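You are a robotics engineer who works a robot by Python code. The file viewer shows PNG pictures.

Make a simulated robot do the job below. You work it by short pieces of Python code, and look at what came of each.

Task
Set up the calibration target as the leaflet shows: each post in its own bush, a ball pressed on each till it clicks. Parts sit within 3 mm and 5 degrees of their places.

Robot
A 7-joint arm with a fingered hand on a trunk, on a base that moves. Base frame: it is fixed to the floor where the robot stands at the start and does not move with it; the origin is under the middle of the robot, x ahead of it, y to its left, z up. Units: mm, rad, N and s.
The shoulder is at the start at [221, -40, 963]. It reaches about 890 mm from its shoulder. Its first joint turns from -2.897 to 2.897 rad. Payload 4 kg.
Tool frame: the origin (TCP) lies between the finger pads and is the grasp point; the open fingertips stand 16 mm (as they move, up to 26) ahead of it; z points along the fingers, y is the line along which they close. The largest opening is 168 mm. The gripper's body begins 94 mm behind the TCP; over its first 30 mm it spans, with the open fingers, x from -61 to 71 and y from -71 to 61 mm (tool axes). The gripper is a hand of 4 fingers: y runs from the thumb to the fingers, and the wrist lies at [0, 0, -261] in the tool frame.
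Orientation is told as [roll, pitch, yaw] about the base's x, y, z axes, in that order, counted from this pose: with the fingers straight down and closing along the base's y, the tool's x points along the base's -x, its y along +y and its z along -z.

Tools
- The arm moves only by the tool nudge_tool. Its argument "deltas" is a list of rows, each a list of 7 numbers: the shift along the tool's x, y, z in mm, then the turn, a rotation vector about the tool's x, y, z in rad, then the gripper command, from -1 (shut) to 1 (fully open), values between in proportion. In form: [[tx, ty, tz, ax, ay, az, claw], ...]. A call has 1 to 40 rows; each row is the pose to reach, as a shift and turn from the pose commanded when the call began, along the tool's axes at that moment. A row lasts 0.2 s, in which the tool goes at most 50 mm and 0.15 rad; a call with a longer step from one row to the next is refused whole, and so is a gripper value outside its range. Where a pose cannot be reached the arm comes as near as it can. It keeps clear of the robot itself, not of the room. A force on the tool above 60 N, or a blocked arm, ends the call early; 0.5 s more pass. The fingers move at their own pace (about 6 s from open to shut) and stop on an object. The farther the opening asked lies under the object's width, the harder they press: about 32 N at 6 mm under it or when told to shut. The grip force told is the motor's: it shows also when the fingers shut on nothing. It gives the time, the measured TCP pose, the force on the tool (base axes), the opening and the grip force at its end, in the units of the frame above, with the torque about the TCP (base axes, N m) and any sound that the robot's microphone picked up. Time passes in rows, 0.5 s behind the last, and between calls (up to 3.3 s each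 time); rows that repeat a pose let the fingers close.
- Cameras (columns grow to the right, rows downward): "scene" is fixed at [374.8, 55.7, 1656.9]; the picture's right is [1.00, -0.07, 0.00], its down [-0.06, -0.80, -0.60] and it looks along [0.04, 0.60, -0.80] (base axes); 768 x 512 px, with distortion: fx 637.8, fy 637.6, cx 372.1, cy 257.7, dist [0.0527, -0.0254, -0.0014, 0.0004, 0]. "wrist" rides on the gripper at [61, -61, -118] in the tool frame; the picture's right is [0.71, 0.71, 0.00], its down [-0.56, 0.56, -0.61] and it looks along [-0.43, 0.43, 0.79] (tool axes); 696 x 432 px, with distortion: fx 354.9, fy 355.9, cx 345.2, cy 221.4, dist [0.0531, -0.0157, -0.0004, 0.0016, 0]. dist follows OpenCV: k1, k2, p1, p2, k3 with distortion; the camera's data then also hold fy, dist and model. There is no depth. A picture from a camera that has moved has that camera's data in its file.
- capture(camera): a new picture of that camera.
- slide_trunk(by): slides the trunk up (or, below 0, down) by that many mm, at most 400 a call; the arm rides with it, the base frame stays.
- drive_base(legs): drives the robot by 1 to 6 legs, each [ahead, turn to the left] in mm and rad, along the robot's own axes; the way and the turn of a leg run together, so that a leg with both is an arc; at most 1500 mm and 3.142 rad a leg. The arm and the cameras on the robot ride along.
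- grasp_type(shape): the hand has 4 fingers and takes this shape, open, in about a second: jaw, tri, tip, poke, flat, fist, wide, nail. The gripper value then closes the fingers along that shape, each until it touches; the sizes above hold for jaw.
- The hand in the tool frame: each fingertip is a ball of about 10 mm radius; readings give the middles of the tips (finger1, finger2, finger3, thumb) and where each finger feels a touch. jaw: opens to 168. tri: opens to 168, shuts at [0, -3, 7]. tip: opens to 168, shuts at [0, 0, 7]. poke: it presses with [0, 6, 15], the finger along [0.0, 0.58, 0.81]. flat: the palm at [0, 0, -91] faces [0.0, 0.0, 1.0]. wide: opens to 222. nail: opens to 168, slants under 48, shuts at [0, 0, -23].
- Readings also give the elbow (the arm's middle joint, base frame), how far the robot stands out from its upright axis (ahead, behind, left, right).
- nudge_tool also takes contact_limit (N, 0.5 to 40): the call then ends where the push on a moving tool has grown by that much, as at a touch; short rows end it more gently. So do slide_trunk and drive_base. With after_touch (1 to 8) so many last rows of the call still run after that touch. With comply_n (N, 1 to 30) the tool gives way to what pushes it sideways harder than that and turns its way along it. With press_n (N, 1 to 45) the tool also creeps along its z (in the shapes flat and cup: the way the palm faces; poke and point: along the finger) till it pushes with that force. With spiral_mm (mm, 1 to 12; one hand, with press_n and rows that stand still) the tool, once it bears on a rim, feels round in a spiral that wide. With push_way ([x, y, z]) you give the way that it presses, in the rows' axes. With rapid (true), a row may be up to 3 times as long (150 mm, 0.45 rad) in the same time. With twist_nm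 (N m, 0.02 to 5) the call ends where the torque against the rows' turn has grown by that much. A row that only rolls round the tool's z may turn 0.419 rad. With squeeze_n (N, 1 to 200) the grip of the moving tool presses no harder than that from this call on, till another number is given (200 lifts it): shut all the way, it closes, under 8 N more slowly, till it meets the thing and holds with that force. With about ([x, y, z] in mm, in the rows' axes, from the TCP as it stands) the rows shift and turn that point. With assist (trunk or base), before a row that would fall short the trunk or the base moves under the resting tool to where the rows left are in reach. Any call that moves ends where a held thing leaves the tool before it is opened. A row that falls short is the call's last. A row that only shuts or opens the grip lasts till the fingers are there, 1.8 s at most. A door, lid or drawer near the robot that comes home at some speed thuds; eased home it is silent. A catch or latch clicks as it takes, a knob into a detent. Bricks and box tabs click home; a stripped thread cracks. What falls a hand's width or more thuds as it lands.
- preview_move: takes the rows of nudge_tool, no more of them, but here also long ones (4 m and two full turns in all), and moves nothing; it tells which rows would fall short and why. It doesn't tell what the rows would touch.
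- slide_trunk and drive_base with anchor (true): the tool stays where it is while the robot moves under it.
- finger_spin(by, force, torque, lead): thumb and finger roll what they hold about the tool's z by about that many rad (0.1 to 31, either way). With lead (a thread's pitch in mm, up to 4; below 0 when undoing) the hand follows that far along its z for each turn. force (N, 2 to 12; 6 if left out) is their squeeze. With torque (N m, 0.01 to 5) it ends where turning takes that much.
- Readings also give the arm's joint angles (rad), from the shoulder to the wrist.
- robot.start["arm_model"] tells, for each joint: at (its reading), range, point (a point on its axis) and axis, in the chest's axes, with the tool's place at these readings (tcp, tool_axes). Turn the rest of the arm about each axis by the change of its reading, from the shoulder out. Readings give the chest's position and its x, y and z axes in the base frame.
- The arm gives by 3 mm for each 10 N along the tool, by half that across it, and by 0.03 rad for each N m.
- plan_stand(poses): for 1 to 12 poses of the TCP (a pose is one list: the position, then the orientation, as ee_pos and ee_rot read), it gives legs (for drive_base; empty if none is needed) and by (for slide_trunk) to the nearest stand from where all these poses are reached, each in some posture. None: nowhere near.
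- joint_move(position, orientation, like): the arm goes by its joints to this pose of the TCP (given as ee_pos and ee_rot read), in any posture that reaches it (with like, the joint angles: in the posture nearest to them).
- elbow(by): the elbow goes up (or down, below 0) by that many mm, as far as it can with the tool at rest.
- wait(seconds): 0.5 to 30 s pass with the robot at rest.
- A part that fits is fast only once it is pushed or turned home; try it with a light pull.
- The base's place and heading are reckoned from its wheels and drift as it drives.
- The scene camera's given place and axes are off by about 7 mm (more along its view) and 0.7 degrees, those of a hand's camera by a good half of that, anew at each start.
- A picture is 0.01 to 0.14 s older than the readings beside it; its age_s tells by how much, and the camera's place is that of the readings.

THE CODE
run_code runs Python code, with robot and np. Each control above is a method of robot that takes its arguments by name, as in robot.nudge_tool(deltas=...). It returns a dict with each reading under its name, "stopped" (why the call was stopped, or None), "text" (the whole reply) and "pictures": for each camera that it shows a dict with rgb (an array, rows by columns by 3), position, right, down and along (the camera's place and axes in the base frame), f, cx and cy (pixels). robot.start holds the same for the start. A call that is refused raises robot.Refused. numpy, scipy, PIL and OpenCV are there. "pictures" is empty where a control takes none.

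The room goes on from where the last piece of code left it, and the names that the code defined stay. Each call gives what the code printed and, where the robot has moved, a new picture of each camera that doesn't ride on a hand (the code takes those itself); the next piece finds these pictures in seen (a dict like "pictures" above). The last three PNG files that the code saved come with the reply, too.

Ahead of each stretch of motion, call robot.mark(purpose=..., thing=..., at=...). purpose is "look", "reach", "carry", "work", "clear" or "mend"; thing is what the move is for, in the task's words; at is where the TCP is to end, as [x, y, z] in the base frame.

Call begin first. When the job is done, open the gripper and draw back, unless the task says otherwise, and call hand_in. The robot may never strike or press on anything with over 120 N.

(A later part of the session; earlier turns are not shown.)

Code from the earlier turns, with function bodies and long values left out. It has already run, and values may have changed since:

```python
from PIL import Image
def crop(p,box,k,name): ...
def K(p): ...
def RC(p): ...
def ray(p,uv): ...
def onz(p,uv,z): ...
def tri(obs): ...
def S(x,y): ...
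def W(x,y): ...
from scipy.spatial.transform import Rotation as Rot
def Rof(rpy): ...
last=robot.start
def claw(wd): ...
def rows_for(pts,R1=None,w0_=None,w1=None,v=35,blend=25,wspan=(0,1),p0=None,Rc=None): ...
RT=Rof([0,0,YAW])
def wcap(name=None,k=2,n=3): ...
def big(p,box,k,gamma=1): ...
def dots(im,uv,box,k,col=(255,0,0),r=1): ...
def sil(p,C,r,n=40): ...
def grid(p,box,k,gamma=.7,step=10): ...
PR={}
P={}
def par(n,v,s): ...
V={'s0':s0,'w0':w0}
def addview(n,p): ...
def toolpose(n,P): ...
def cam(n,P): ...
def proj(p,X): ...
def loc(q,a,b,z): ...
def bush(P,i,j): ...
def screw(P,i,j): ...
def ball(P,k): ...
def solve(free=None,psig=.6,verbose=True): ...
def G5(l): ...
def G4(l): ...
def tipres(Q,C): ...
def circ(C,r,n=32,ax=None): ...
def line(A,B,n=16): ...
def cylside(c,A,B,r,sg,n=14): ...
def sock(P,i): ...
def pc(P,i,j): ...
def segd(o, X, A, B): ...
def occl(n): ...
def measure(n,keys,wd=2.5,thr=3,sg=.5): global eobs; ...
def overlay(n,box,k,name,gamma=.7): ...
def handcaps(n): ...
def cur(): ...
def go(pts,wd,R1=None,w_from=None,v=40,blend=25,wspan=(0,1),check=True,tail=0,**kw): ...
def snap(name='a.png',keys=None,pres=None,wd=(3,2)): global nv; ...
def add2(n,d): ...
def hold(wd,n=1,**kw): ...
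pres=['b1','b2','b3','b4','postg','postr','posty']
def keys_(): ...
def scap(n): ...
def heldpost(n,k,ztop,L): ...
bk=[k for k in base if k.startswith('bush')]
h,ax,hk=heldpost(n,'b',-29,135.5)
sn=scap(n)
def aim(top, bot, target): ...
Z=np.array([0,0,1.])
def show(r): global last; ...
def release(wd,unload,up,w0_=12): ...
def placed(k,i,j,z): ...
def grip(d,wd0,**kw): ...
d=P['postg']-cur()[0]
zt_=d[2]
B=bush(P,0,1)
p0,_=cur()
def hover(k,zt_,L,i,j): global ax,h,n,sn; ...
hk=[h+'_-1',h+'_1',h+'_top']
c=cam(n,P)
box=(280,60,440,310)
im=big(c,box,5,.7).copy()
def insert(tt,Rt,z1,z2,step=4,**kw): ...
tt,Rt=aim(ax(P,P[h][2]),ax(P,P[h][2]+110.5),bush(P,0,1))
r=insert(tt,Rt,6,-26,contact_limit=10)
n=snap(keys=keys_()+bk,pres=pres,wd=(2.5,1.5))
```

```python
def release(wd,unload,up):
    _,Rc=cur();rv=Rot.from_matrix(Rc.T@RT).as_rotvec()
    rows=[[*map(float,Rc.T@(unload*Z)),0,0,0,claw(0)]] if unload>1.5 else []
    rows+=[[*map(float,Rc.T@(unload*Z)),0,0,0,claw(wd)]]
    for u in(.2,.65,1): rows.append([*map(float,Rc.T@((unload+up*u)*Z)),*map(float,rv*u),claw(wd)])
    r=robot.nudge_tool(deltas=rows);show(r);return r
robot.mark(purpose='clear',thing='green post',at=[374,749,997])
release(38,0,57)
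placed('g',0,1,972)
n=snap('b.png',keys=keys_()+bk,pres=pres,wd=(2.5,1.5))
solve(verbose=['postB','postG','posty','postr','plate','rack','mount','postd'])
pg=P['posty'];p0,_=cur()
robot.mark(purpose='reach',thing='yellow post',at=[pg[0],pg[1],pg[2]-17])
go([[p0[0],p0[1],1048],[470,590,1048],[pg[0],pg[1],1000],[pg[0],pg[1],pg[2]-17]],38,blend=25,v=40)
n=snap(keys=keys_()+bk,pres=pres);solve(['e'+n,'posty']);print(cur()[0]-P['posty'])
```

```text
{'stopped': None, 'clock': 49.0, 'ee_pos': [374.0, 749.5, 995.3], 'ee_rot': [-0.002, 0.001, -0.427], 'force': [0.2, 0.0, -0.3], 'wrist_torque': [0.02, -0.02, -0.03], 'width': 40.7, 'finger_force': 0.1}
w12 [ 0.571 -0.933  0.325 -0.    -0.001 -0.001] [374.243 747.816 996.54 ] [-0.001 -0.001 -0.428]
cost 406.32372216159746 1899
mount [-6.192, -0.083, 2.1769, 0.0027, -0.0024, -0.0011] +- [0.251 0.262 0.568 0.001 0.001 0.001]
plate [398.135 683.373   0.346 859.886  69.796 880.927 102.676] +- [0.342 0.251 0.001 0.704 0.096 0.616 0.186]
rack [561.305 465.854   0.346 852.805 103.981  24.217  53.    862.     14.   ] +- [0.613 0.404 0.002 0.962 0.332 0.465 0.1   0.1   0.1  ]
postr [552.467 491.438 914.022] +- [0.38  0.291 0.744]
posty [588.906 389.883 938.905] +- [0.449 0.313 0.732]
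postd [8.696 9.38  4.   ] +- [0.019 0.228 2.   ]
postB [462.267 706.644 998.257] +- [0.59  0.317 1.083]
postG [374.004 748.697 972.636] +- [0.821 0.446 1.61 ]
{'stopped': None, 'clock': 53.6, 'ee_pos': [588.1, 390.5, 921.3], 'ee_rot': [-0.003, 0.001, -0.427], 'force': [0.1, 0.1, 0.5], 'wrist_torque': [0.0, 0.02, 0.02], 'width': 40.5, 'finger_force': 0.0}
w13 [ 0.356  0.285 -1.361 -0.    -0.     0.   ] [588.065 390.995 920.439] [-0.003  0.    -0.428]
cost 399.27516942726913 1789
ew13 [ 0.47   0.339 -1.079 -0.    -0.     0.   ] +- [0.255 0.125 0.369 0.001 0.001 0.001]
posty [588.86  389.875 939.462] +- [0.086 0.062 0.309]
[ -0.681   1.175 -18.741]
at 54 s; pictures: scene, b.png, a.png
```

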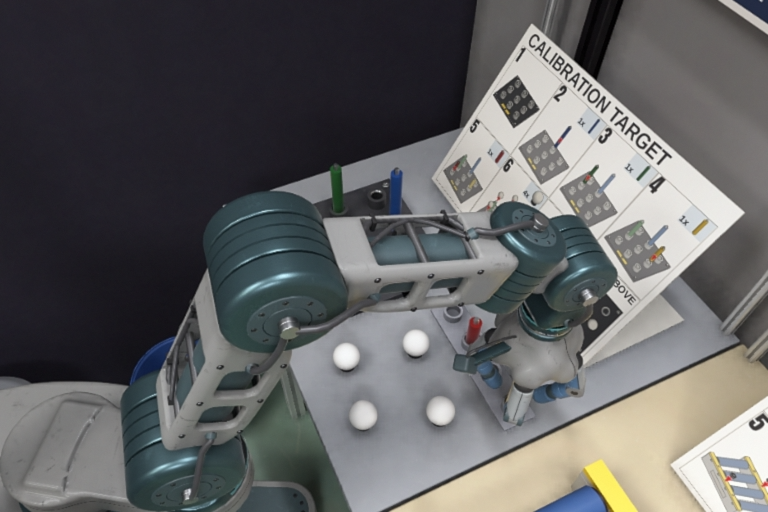

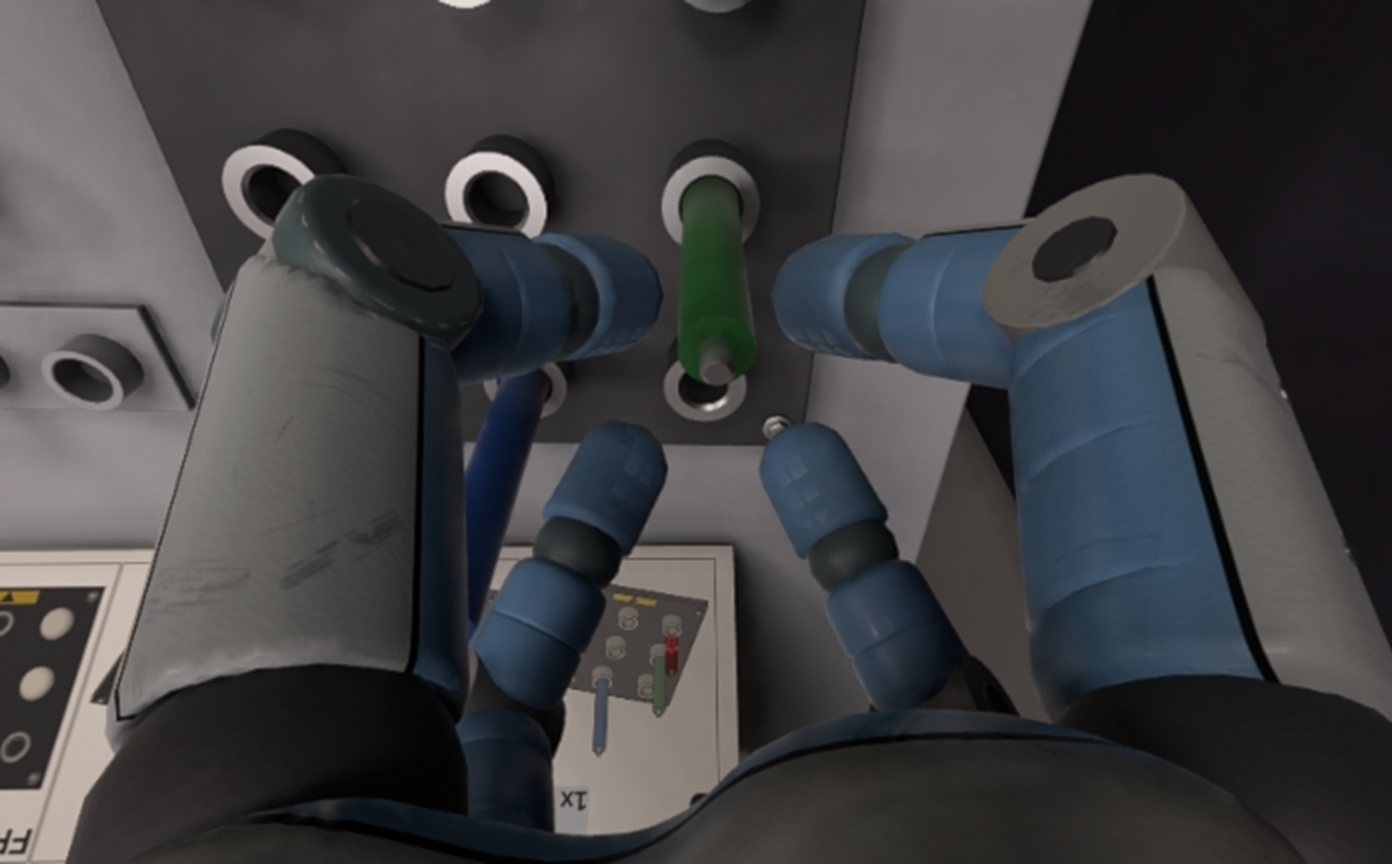

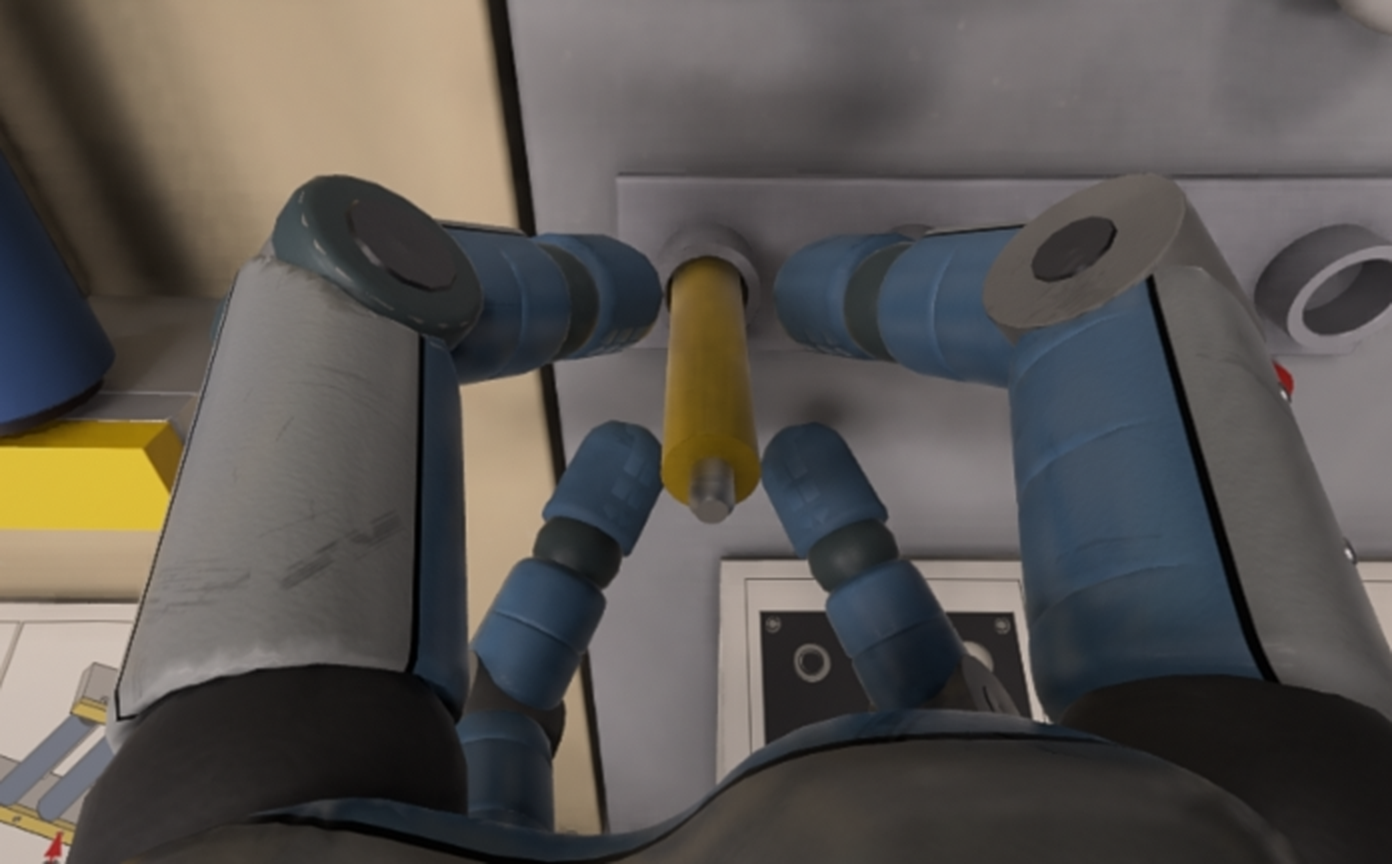

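```python
d=P['posty']-cur()[0];zt_=d[2];d[2]=0
r=grip(d*.6,38)
assert 11<r['width']<18 and r['finger_force']>25
pres.remove('posty');B=bush(P,0,-1);p0,_=cur()
robot.mark(purpose='carry',thing='yellow post',at=[B[0],B[1],927])
go([[p0[0],p0[1],1005],[B[0],B[1],1000],[B[0],B[1],962]],0,blend=35)
def hover(k,zt_,L,i,j):
    global n,h,ax,sn
    n=snap(keys=keys_()+bk,pres=pres,wd=(2.5,1.5))
    h,ax,hk=heldpost(n,k,-zt_,L);sn=scap(n)
    for wd in(7,4,2):
        V[n]['occ']=[(h,ax(P,P[h][2]+8),ax(P,P[h][2]+L-4),11.5),('pin',ax(P,P[h][2]-3),ax(P,P[h][2]-8),5.2)]
        measure(n,hk[:2],min(wd,4),thr=2);measure(n,hk[2:],wd,thr=2);measure(n,bk+keys_(),1.5);measure(sn,hk[:2],min(wd,2.5));solve([h,'e'+n],verbose=wd==2)
    print('top',ax(P,P[h][2]),'bottom',ax(P,P[h][2]+L),'bush',bush(P,i,j))
    u,v=proj(cam(sn,P),bush(P,i,j))[0].astype(int)
    overlay(n,(260,50,460,300),5,'b.png');overlay(sn,(u-50,v-80,u+50,v+30),8,'c.png')
hover('y',zt_,85.5,0,-1)
```

```text
{'stopped': None, 'clock': 56.2, 'ee_pos': [589.8, 389.0, 921.0], 'ee_rot': [-0.002, 0.001, -0.427], 'force': [0.2, 1.0, 0.8], 'mean force': [-0.39, 0.09, 0.22], 'wrist_torque': [0.02, -0.01, 0.0], 'width': 16.2, 'finger_force': 32.0, 'touch': [[7.2, 1.8, 1.7], [-0.1, 16.8, 5.0], [-7.1, 2.4, 1.6], [0.0, -1.9, 4.7]]}
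{'stopped': None, 'clock': 59.7, 'ee_pos': [420.7, 618.3, 963.8], 'ee_rot': [-0.003, 0.001, -0.427], 'force': [0.4, -0.3, -0.8], 'wrist_torque': [-0.03, 0.0, 0.0], 'width': 16.2, 'finger_force': 32.2, 'touch': [[7.4, 1.8, 2.7], [-0.1, 17.5, 5.1], [-6.5, 2.6, 1.4], [0.0, -1.6, 4.9]]}
w14 [-0.382  0.215 -0.261 -0.001 -0.001 -0.001] [419.594 618.588 964.304] [-0.003 -0.002 -0.428]
cost 439.9915324858473 1920
hyw14 [  0.239   1.27  -17.444  -0.007  -0.011] +- [0.208 0.241 0.622 0.005 0.006]
ew14 [-0.328  0.203 -0.251 -0.001 -0.001 -0.   ] +- [0.088 0.107 0.103 0.001 0.001 0.   ]
top [419.92  620.203 981.752] bottom [420.047 618.765 896.257] bush [421.792 617.708 880.927]
at 60 s; pictures: scene, a.png, b.png, c.png
```

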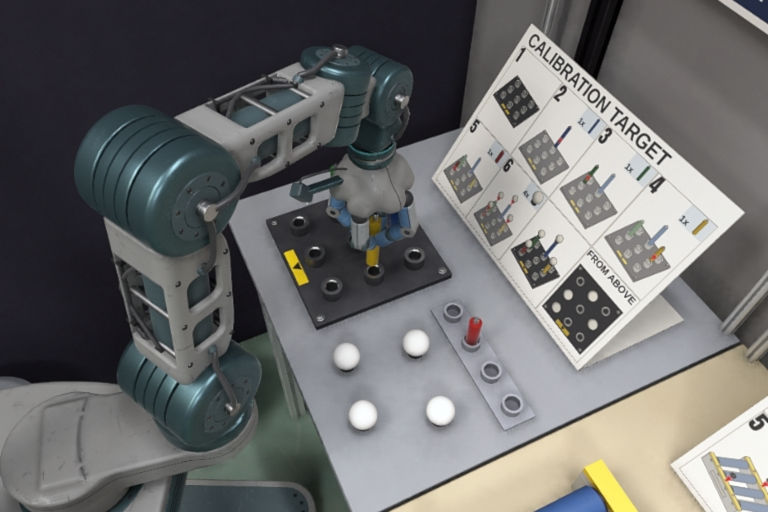

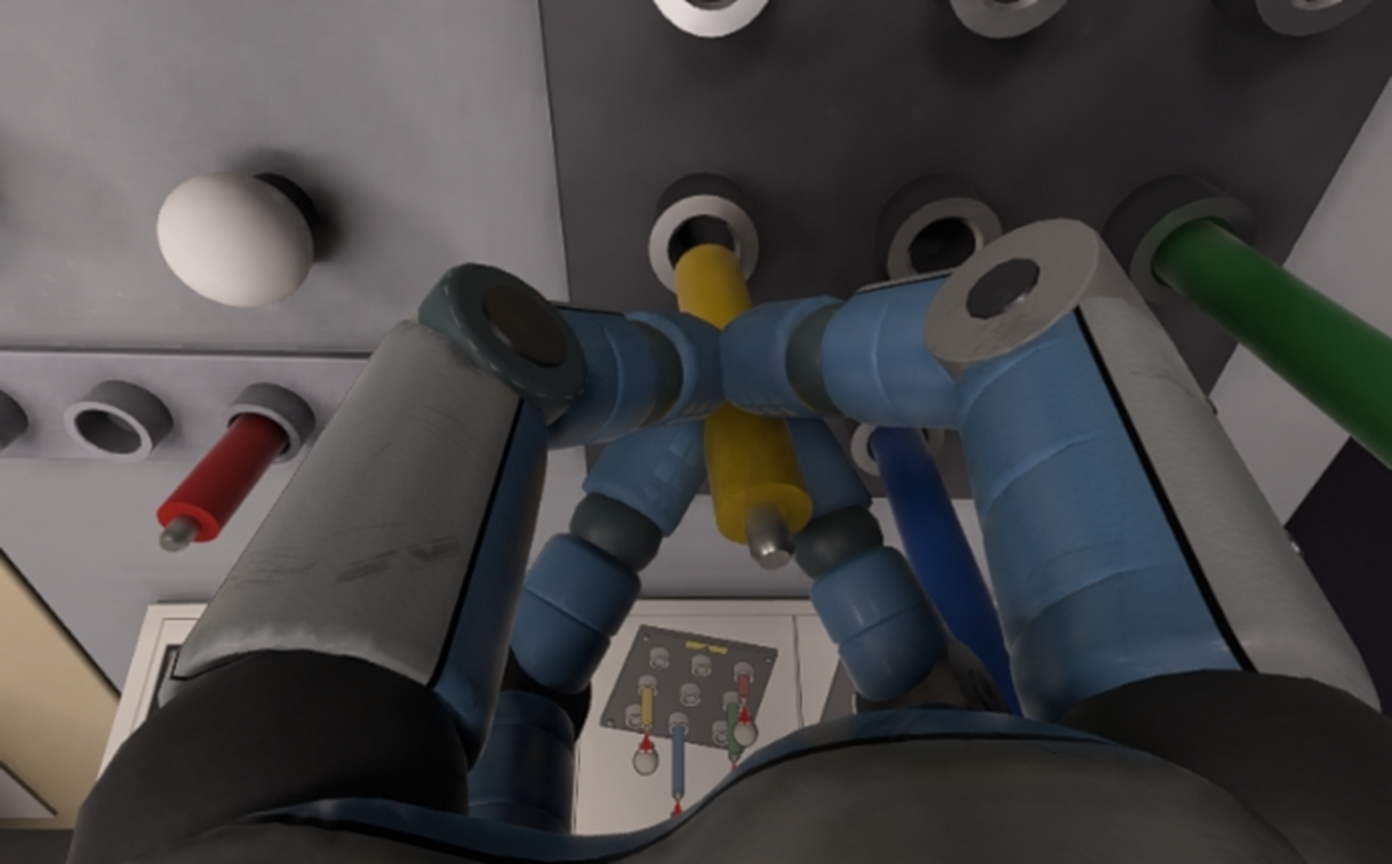

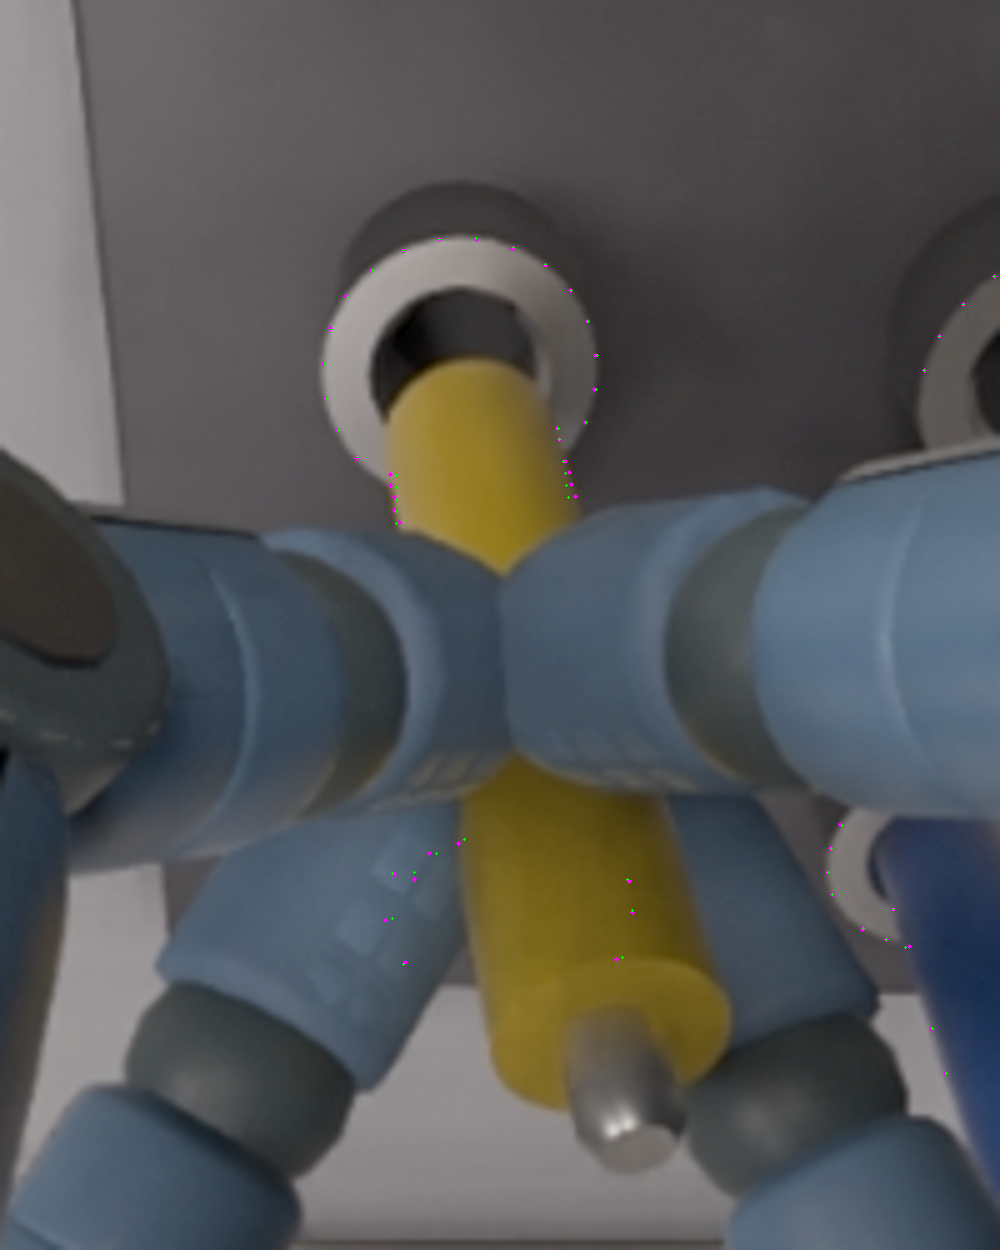

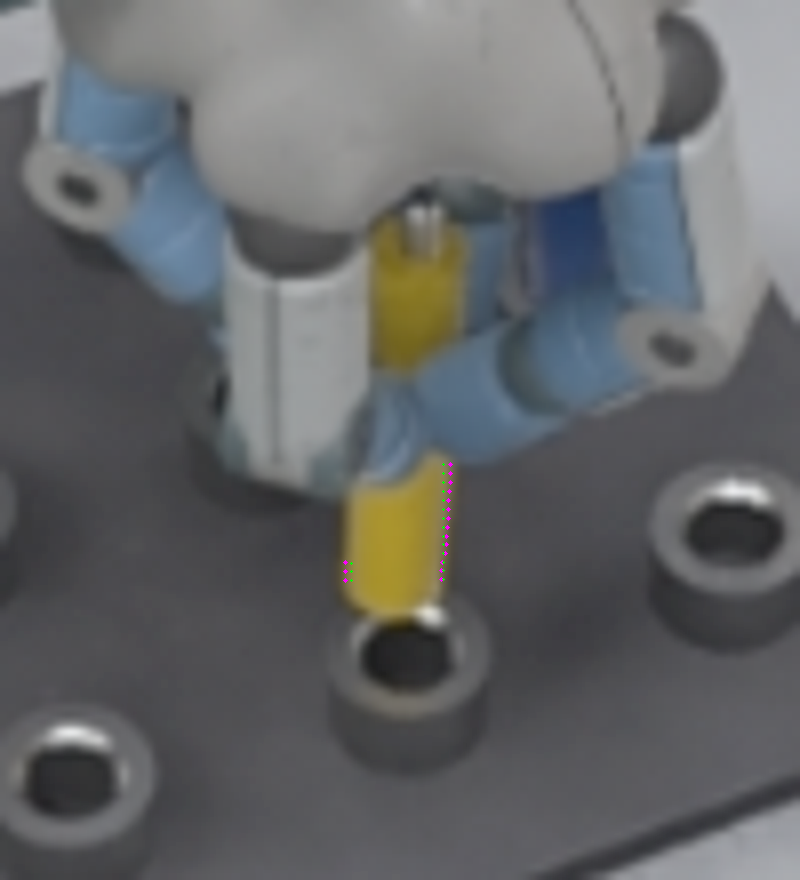

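```python
print(last['fingertips'])
def refit(L,i,j,init=None):
    hk=[h+'_-1',h+'_1',h+'_top']
    if init is not None: P[h]=np.array(init,float);PR[h]=(P[h].copy(),np.array([.7,.7,1.5,.04,.04]))
    for wd in(7,4,2):
        V[n]['occ']=[(h,ax(P,P[h][2]+8),ax(P,P[h][2]+L-4),11.5),('pin',ax(P,P[h][2]-3),ax(P,P[h][2]-8),5.2)]
        measure(n,hk[:2],min(wd,5),thr=2);measure(n,hk[2:],wd,thr=2);measure(n,bk+keys_(),1.5);measure(sn,hk[:2],min(wd,2.5));solve([h,'e'+n],verbose=wd==2)
    print('top',ax(P,P[h][2]),'bottom',ax(P,P[h][2]+L),'bush',bush(P,i,j))
    u,v=proj(cam(sn,P),bush(P,i,j))[0].astype(int)
    for vn,box,k,name in((n,(280,80,440,300),5,'b.png'),(sn,(u-40,v-70,u+40,v+25),10,'c.png')):
        overlay(vn,box,k,name);im=np.array(Image.open(name));c=cam(vn,P)
        for z,r_ in((0,8.7),(L-1.5,8.7),(-9.4,2.8)): dots(im,proj(c,circ(ax(P,P[h][2]+z),r_,30,ax(P,0)-ax(P,1))),box,k,(0,255,255),1)
        Image.fromarray(im).save(name)
refit(85.5,0,-1,[0.2,7.6,-19,-0.007,-0.12])
```

```text
[[13.3, 0.0, 1.5], [-0.5, 22.5, 5.9], [-13.6, 0.1, 1.9], [-0.4, -5.8, 4.1]]
cost 431.4250003350263 1938
hyw14 [  0.079   7.776 -21.359  -0.005  -0.151] +- [0.126 0.21  0.352 0.004 0.006]
ew14 [-0.307  0.196 -0.263 -0.001 -0.001 -0.   ] +- [0.086 0.107 0.103 0.001 0.001 0.   ]
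top [424.422 629.567 985.619] bottom [419.408 617.343 900.164] bush [421.792 617.708 880.927]
at 60 s; pictures: b.png, c.png
```

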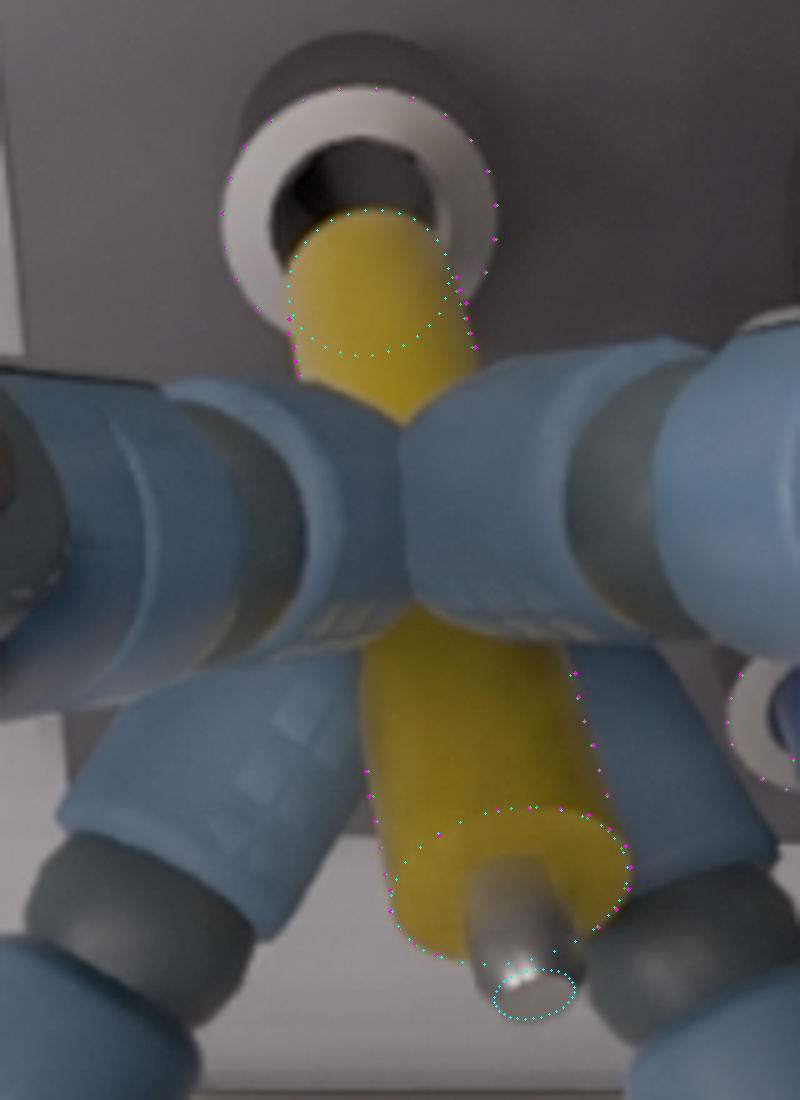

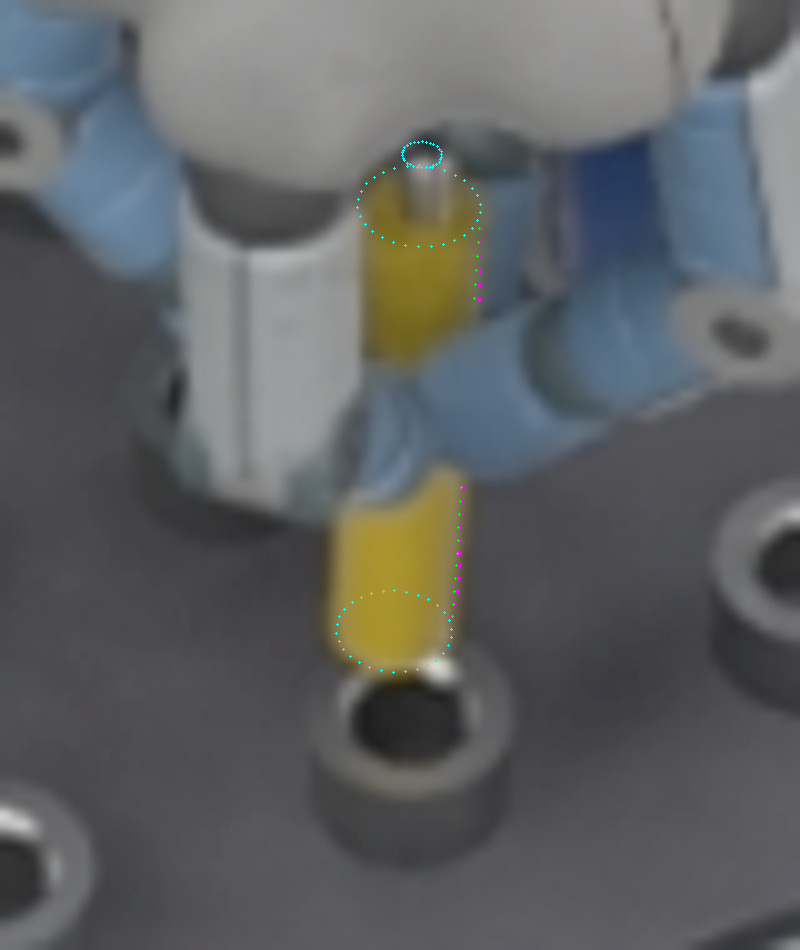

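```python
tt,Rt=aim(ax(P,P[h][2]),ax(P,P[h][2]+85.5),bush(P,0,-1))
r=insert(tt,Rt,7,-26,contact_limit=10)
n=snap(keys=keys_()+bk,pres=pres,wd=(2.5,1.5))
```

```text
{'stopped': "stopped in row 12: the force on the tool changed by as much as was asked; the commanded pose now lies on the row's line, as far along as the tool got", 'clock': 62.9, 'ee_pos': [419.7, 609.9, 923.4], 'ee_rot': [0.151, 0.004, -0.429], 'force': [-0.1, 0.3, 0.8], 'wrist_torque': [-0.02, 0.02, 0.03], 'width': 16.1, 'finger_force': 31.9, 'touch': [[7.1, 2.2, 2.4], [0.0, 16.8, 5.3], [-6.2, 2.4, 2.3], [-0.2, -1.6, 4.8]]}
depth 21.10392915609873 aim [418.344 609.888 944.504]
w15 [-0.408 -0.032  0.211  0.    -0.     0.001] [418.656 609.585 924.041] [ 0.152  0.003 -0.428]
at 63 s; pictures: scene, a.png
```

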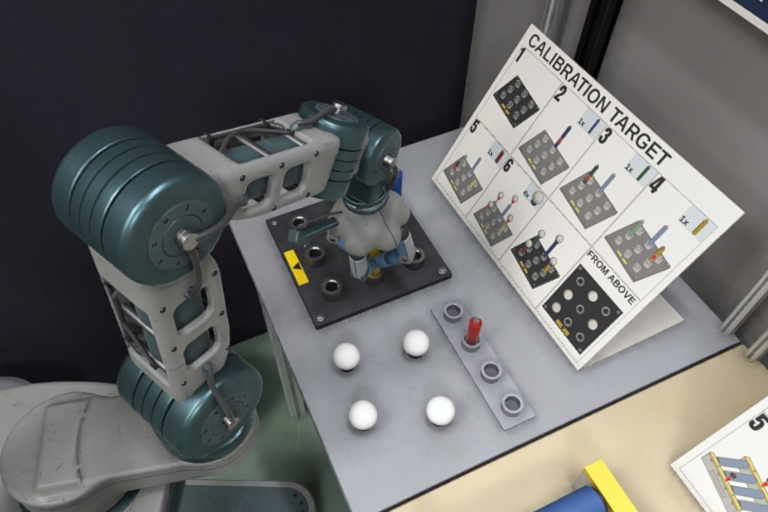

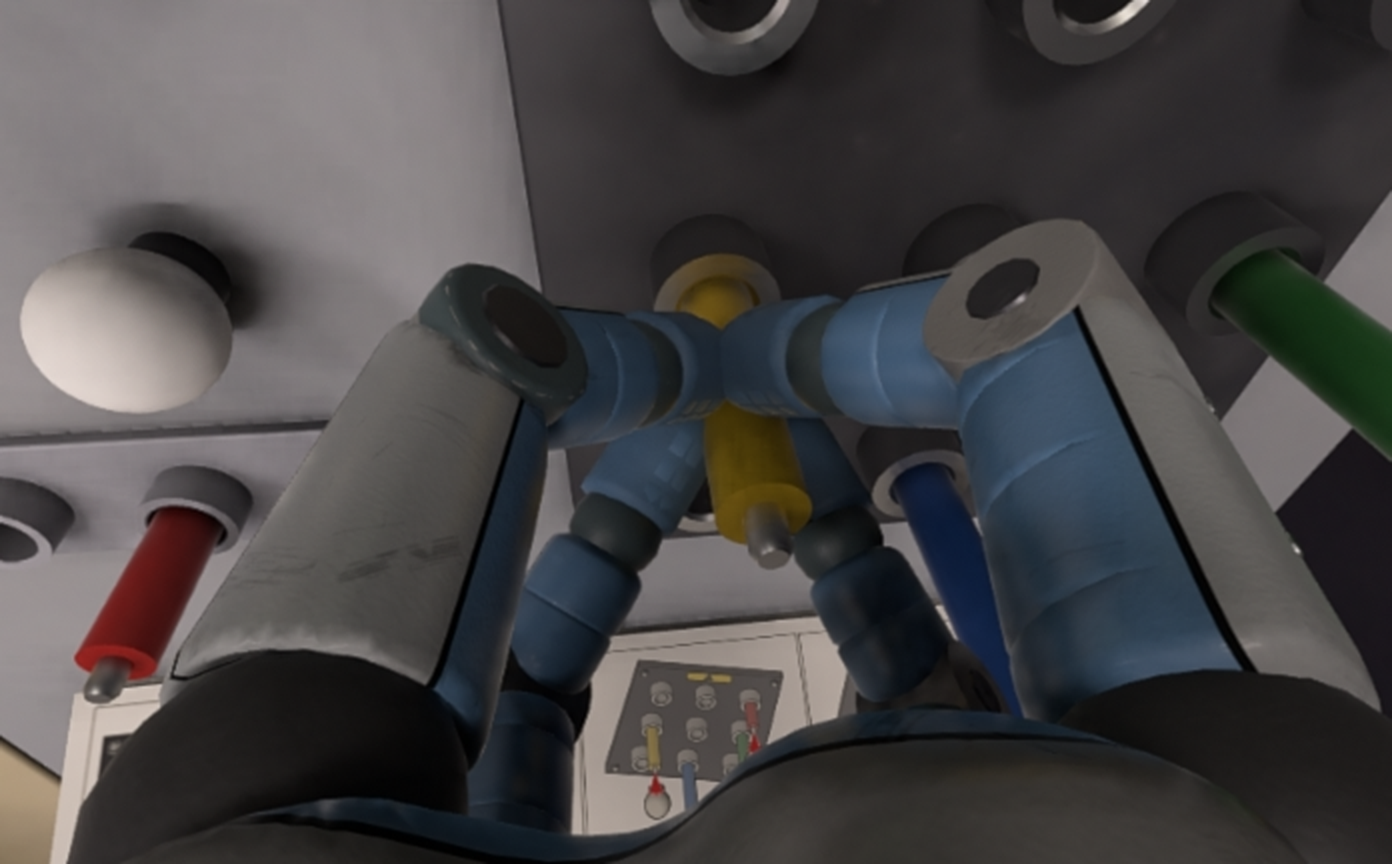

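```python
def release(wd,unload,up,shift=(0,0,0)):
    _,Rc=cur();rv=Rot.from_matrix(Rc.T@RT).as_rotvec();shift=np.array(shift,float)
    rows=[[*map(float,Rc.T@(unload*Z)),0,0,0,GC]] if unload>1.5 else []
    rows+=[[*map(float,Rc.T@(unload*Z)),0,0,0,claw(wd)]]
    for u in(.12,.45,.8,1): rows.append([*map(float,Rc.T@((unload+up*u)*Z+shift*min(1,u*2.2))),*map(float,rv*u),claw(wd)])
    r=robot.nudge_tool(deltas=rows);show(r);return r
GC=-1
robot.mark(purpose='clear',thing='yellow post',at=[421,615,984])
release(46,0,60,[2,5,0])
placed('y',0,-1,947)
n=snap('b.png',keys=keys_()+bk,pres=pres,wd=(2.5,1.5))
solve(['postB','postG','postY','postr','e'+n])
pg=P['postr'];p0,_=cur()
robot.mark(purpose='reach',thing='red post',at=[pg[0],pg[1],pg[2]-7])
go([[pg[0],pg[1],975],[pg[0],pg[1],pg[2]-7]],34,blend=30,v=35)
n=snap(keys=keys_()+bk,pres=pres);solve(['e'+n,'postr']);print(cur()[0]-P['postr'])
```

```text
{'stopped': None, 'clock': 65.5, 'ee_pos': [421.6, 615.8, 982.3], 'ee_rot': [0.003, -0.001, -0.426], 'force': [-0.2, -0.5, 0.4], 'wrist_torque': [0.01, 0.01, -0.04], 'width': 46.8, 'finger_force': 0.0}
w16 [-0.914  0.366 -0.134 -0.001 -0.    -0.001] [421.036 616.022 983.172] [ 0.001 -0.002 -0.427]
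cost 450.7980119475397 2152
postB [462.575 706.755 997.724] +- [0.315 0.162 0.653]
postG [374.551 748.935 971.742] +- [0.174 0.143 0.89 ]
postY [419.453 616.446 950.744] +- [0.66  0.319 1.207]
postr [552.467 491.438 914.022] +- [0.065 0.076 0.392]
ew16 [-0.908  0.235 -0.133 -0.001 -0.    -0.001] +- [0.11  0.111 0.178 0.001 0.001 0.001]
{'stopped': None, 'clock': 68.1, 'ee_pos': [552.4, 489.5, 904.5], 'ee_rot': [0.0, 0.002, -0.428], 'force': [0.1, 1.1, -0.3], 'wrist_torque': [0.01, 0.0, 0.0], 'width': 35.2, 'finger_force': 0.0}
w17 [-0.086  0.377  0.157 -0.001 -0.     0.   ] [552.663 489.988 905.964] [ 0.     0.002 -0.427]
cost 479.7531326733135 2188
ew17 [-0.079  0.358  0.118 -0.001 -0.     0.   ] +- [0.086 0.093 0.362 0.001 0.001 0.001]
postr [552.488 491.424 913.933] +- [0.063 0.072 0.312]
[ 0.181 -1.455 -8.008]
at 68 s; pictures: scene, b.png, a.png
```

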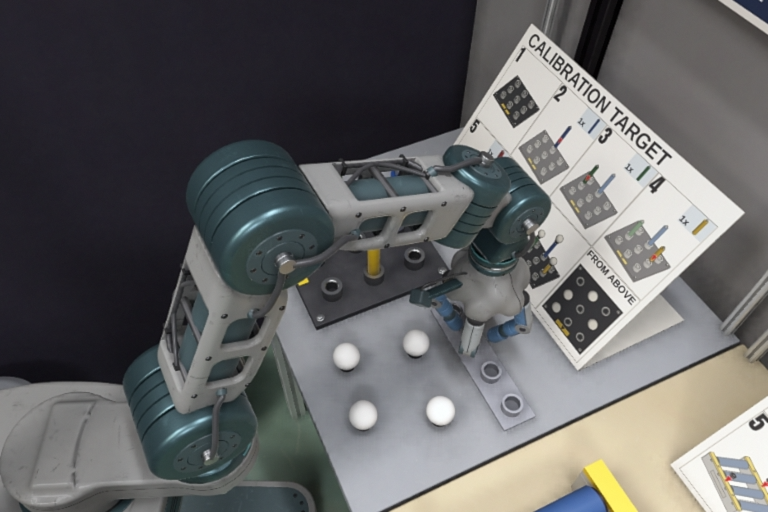

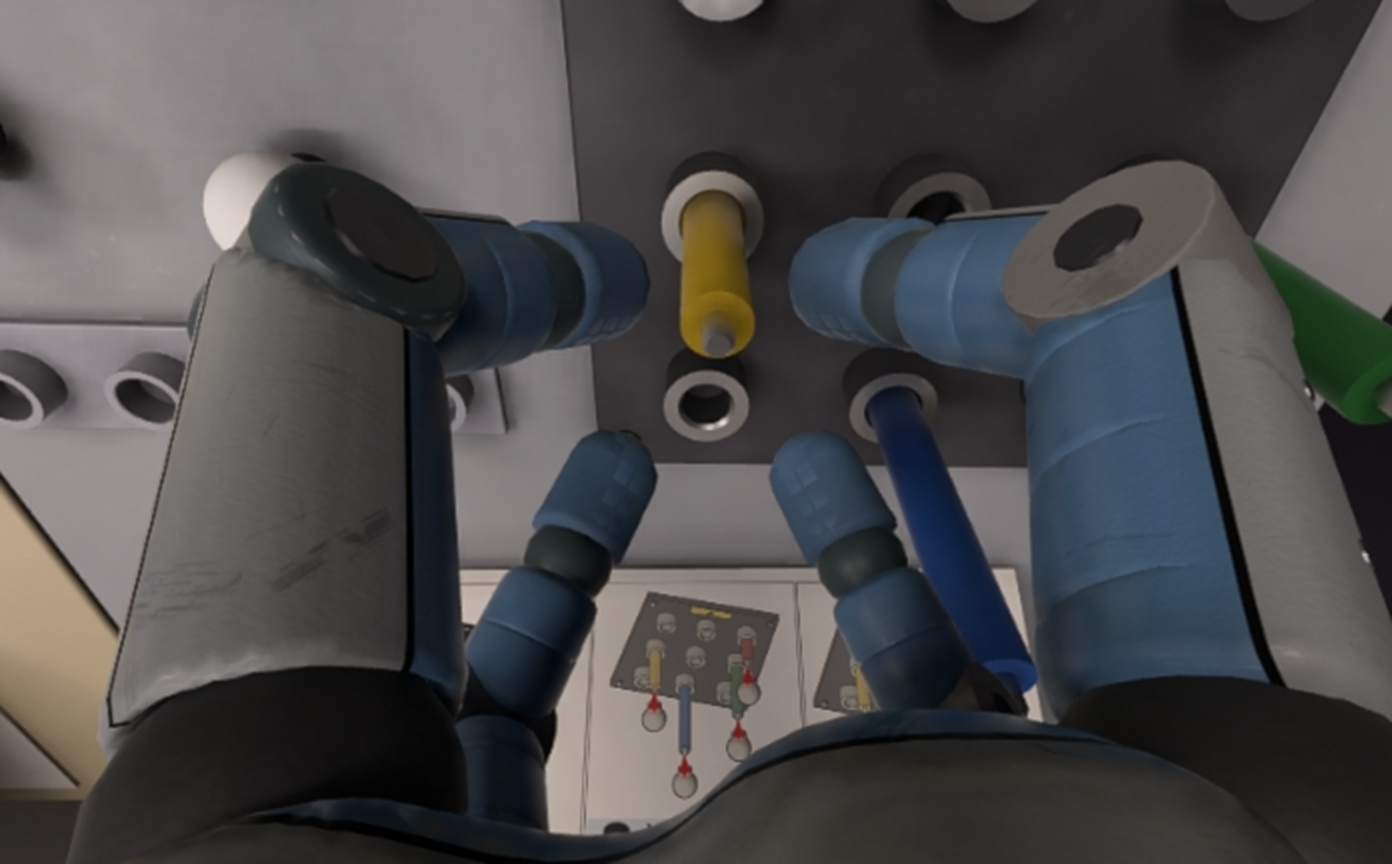

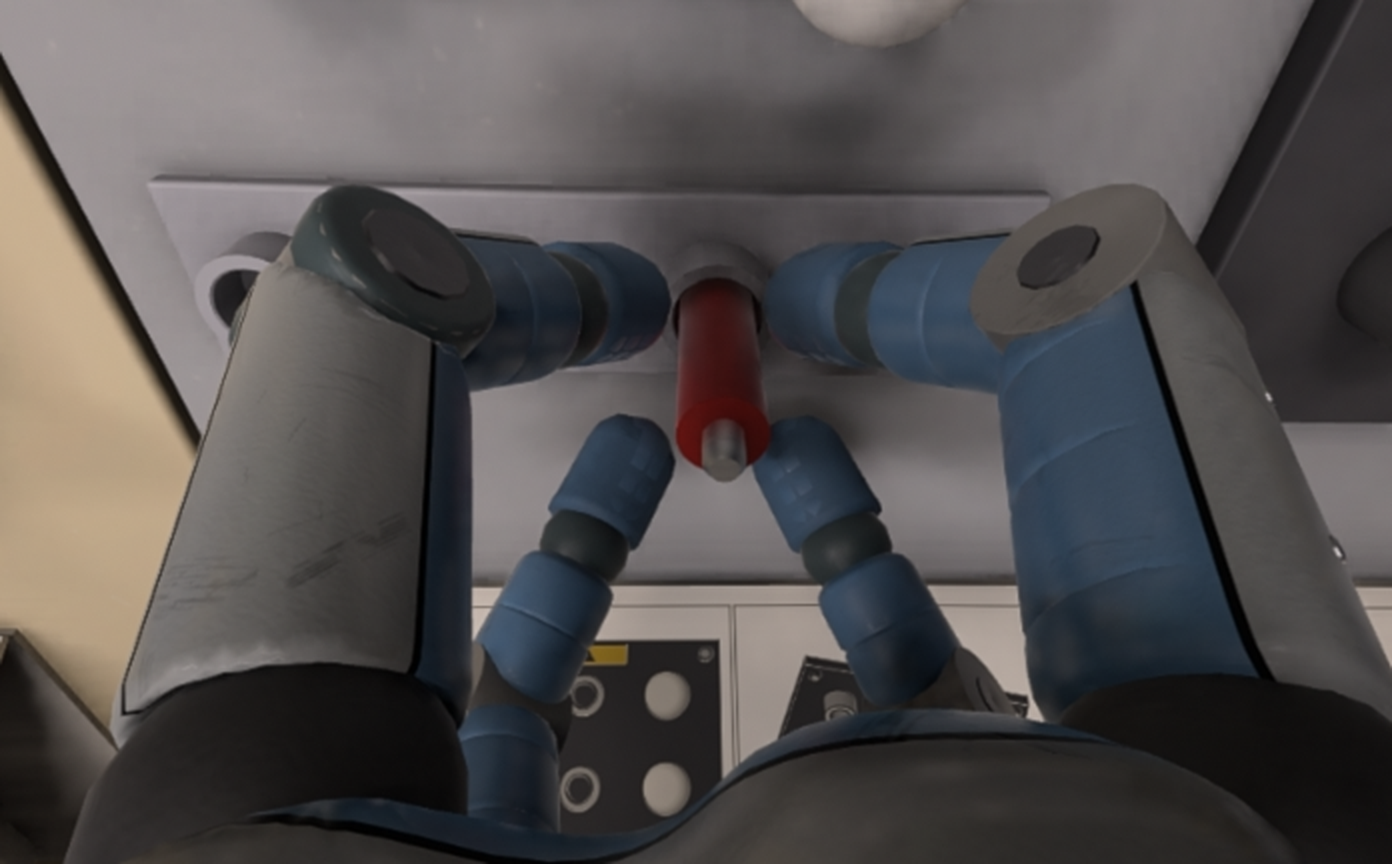

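```python
def grip(d,wd0,wd1,**kw):
    global GC;GC=claw(wd1)
    _,Rc=cur();v=[*map(float,Rc.T@np.array(d))]
    r=robot.nudge_tool(deltas=[v+[0,0,0,claw(wd0-5)],v+[0,0,0,GC],v+[0,0,0,GC]],**kw);show(r);print(r['fingertips']);return r
d=P['postr']-cur()[0];zt_=d[2];d[2]=0
r=grip(d*.65,34,12.5)
n=snap()
```

```text
{'stopped': None, 'clock': 69.4, 'ee_pos': [553.5, 491.6, 905.2], 'ee_rot': [0.0, 0.002, -0.428], 'force': [-0.4, 0.1, -0.6], 'mean force': [0.3, -0.21, 0.17], 'wrist_torque': [0.01, -0.02, -0.04], 'width': 31.0, 'finger_force': 31.6, 'touch': [[10.7, -1.1, 1.9], [1.0, 6.7, 2.0], [-7.8, -0.8, 1.6], [0.7, -10.9, 1.7]]}
[[15.9, -0.5, 2.2], [0.0, 13.0, 1.3], [-13.3, 0.4, 1.6], [0.4, -17.3, 2.5]]
w18 [0. 0. 0. 0. 0. 0.] [552.219 490.994 905.803] [ 0.     0.002 -0.428]
at 69 s; pictures: scene, a.png
```

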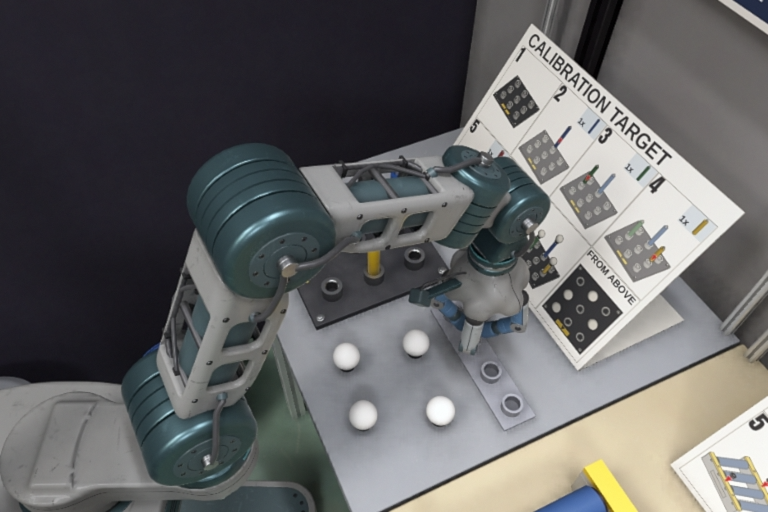

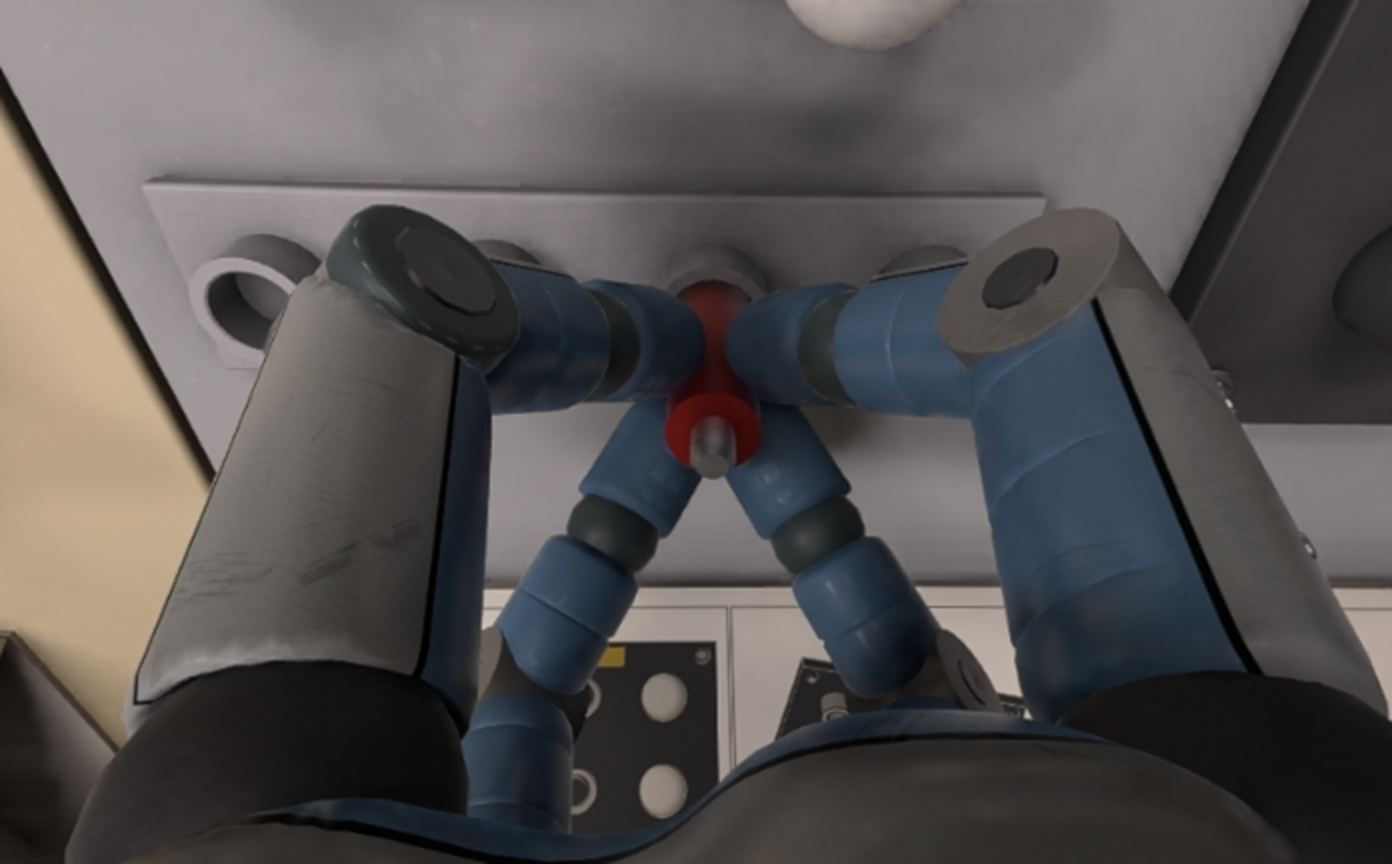

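```python
pres.remove('postr');B=bush(P,-1,1);p0,_=cur()
robot.mark(purpose='carry',thing='red post',at=[B[0],B[1],911])
go([[p0[0],p0[1],990],[450,590,1035],[B[0],B[1],1028],[B[0],B[1],946]],12.5,blend=35)
print(last['fingertips'])
n=snap(keys=keys_()+bk,pres=pres,wd=(2.5,1.5))
h,ax,hk=heldpost(n,'r',-zt_,60.5);sn=scap(n)
T=np.array(last['touch'])
refit(60.5,-1,1,[(T[0,0]+T[2,0])/2,(T[1,1]+T[3,1])/2,-11,-.02,.03])
```

```text
{'stopped': None, 'clock': 73.5, 'ee_pos': [308.8, 725.6, 947.4], 'ee_rot': [0.0, 0.002, -0.428], 'force': [-0.3, 0.4, 0.0], 'wrist_torque': [-0.01, -0.01, -0.03], 'width': 31.0, 'finger_force': 31.4, 'touch': [[9.2, -0.9, 1.8], [0.7, 8.0, 2.0], [-8.0, -0.7, 1.6], [1.3, -11.3, 2.1]]}
[[15.9, -0.5, 2.2], [0.0, 13.0, 1.3], [-13.3, 0.4, 1.6], [0.4, -17.3, 2.5]]
w19 [ 0.06   0.333  0.201 -0.001  0.     0.001] [308.696 726.071 948.251] [-0.001  0.001 -0.428]
cost 497.7081828199521 2294
hrw19 [  1.346  -1.995 -11.424  -0.016   0.039] +- [0.264 0.384 0.54  0.014 0.02 ]
ew19 [ 0.076  0.348  0.192 -0.001  0.     0.001] +- [0.127 0.092 0.169 0.001 0.001 0.001]
top [306.143 724.336 959.671] bottom [307.902 726.041 899.168] bush [308.814 725.38  880.927]
at 74 s; pictures: scene, a.png, b.png, c.png
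```

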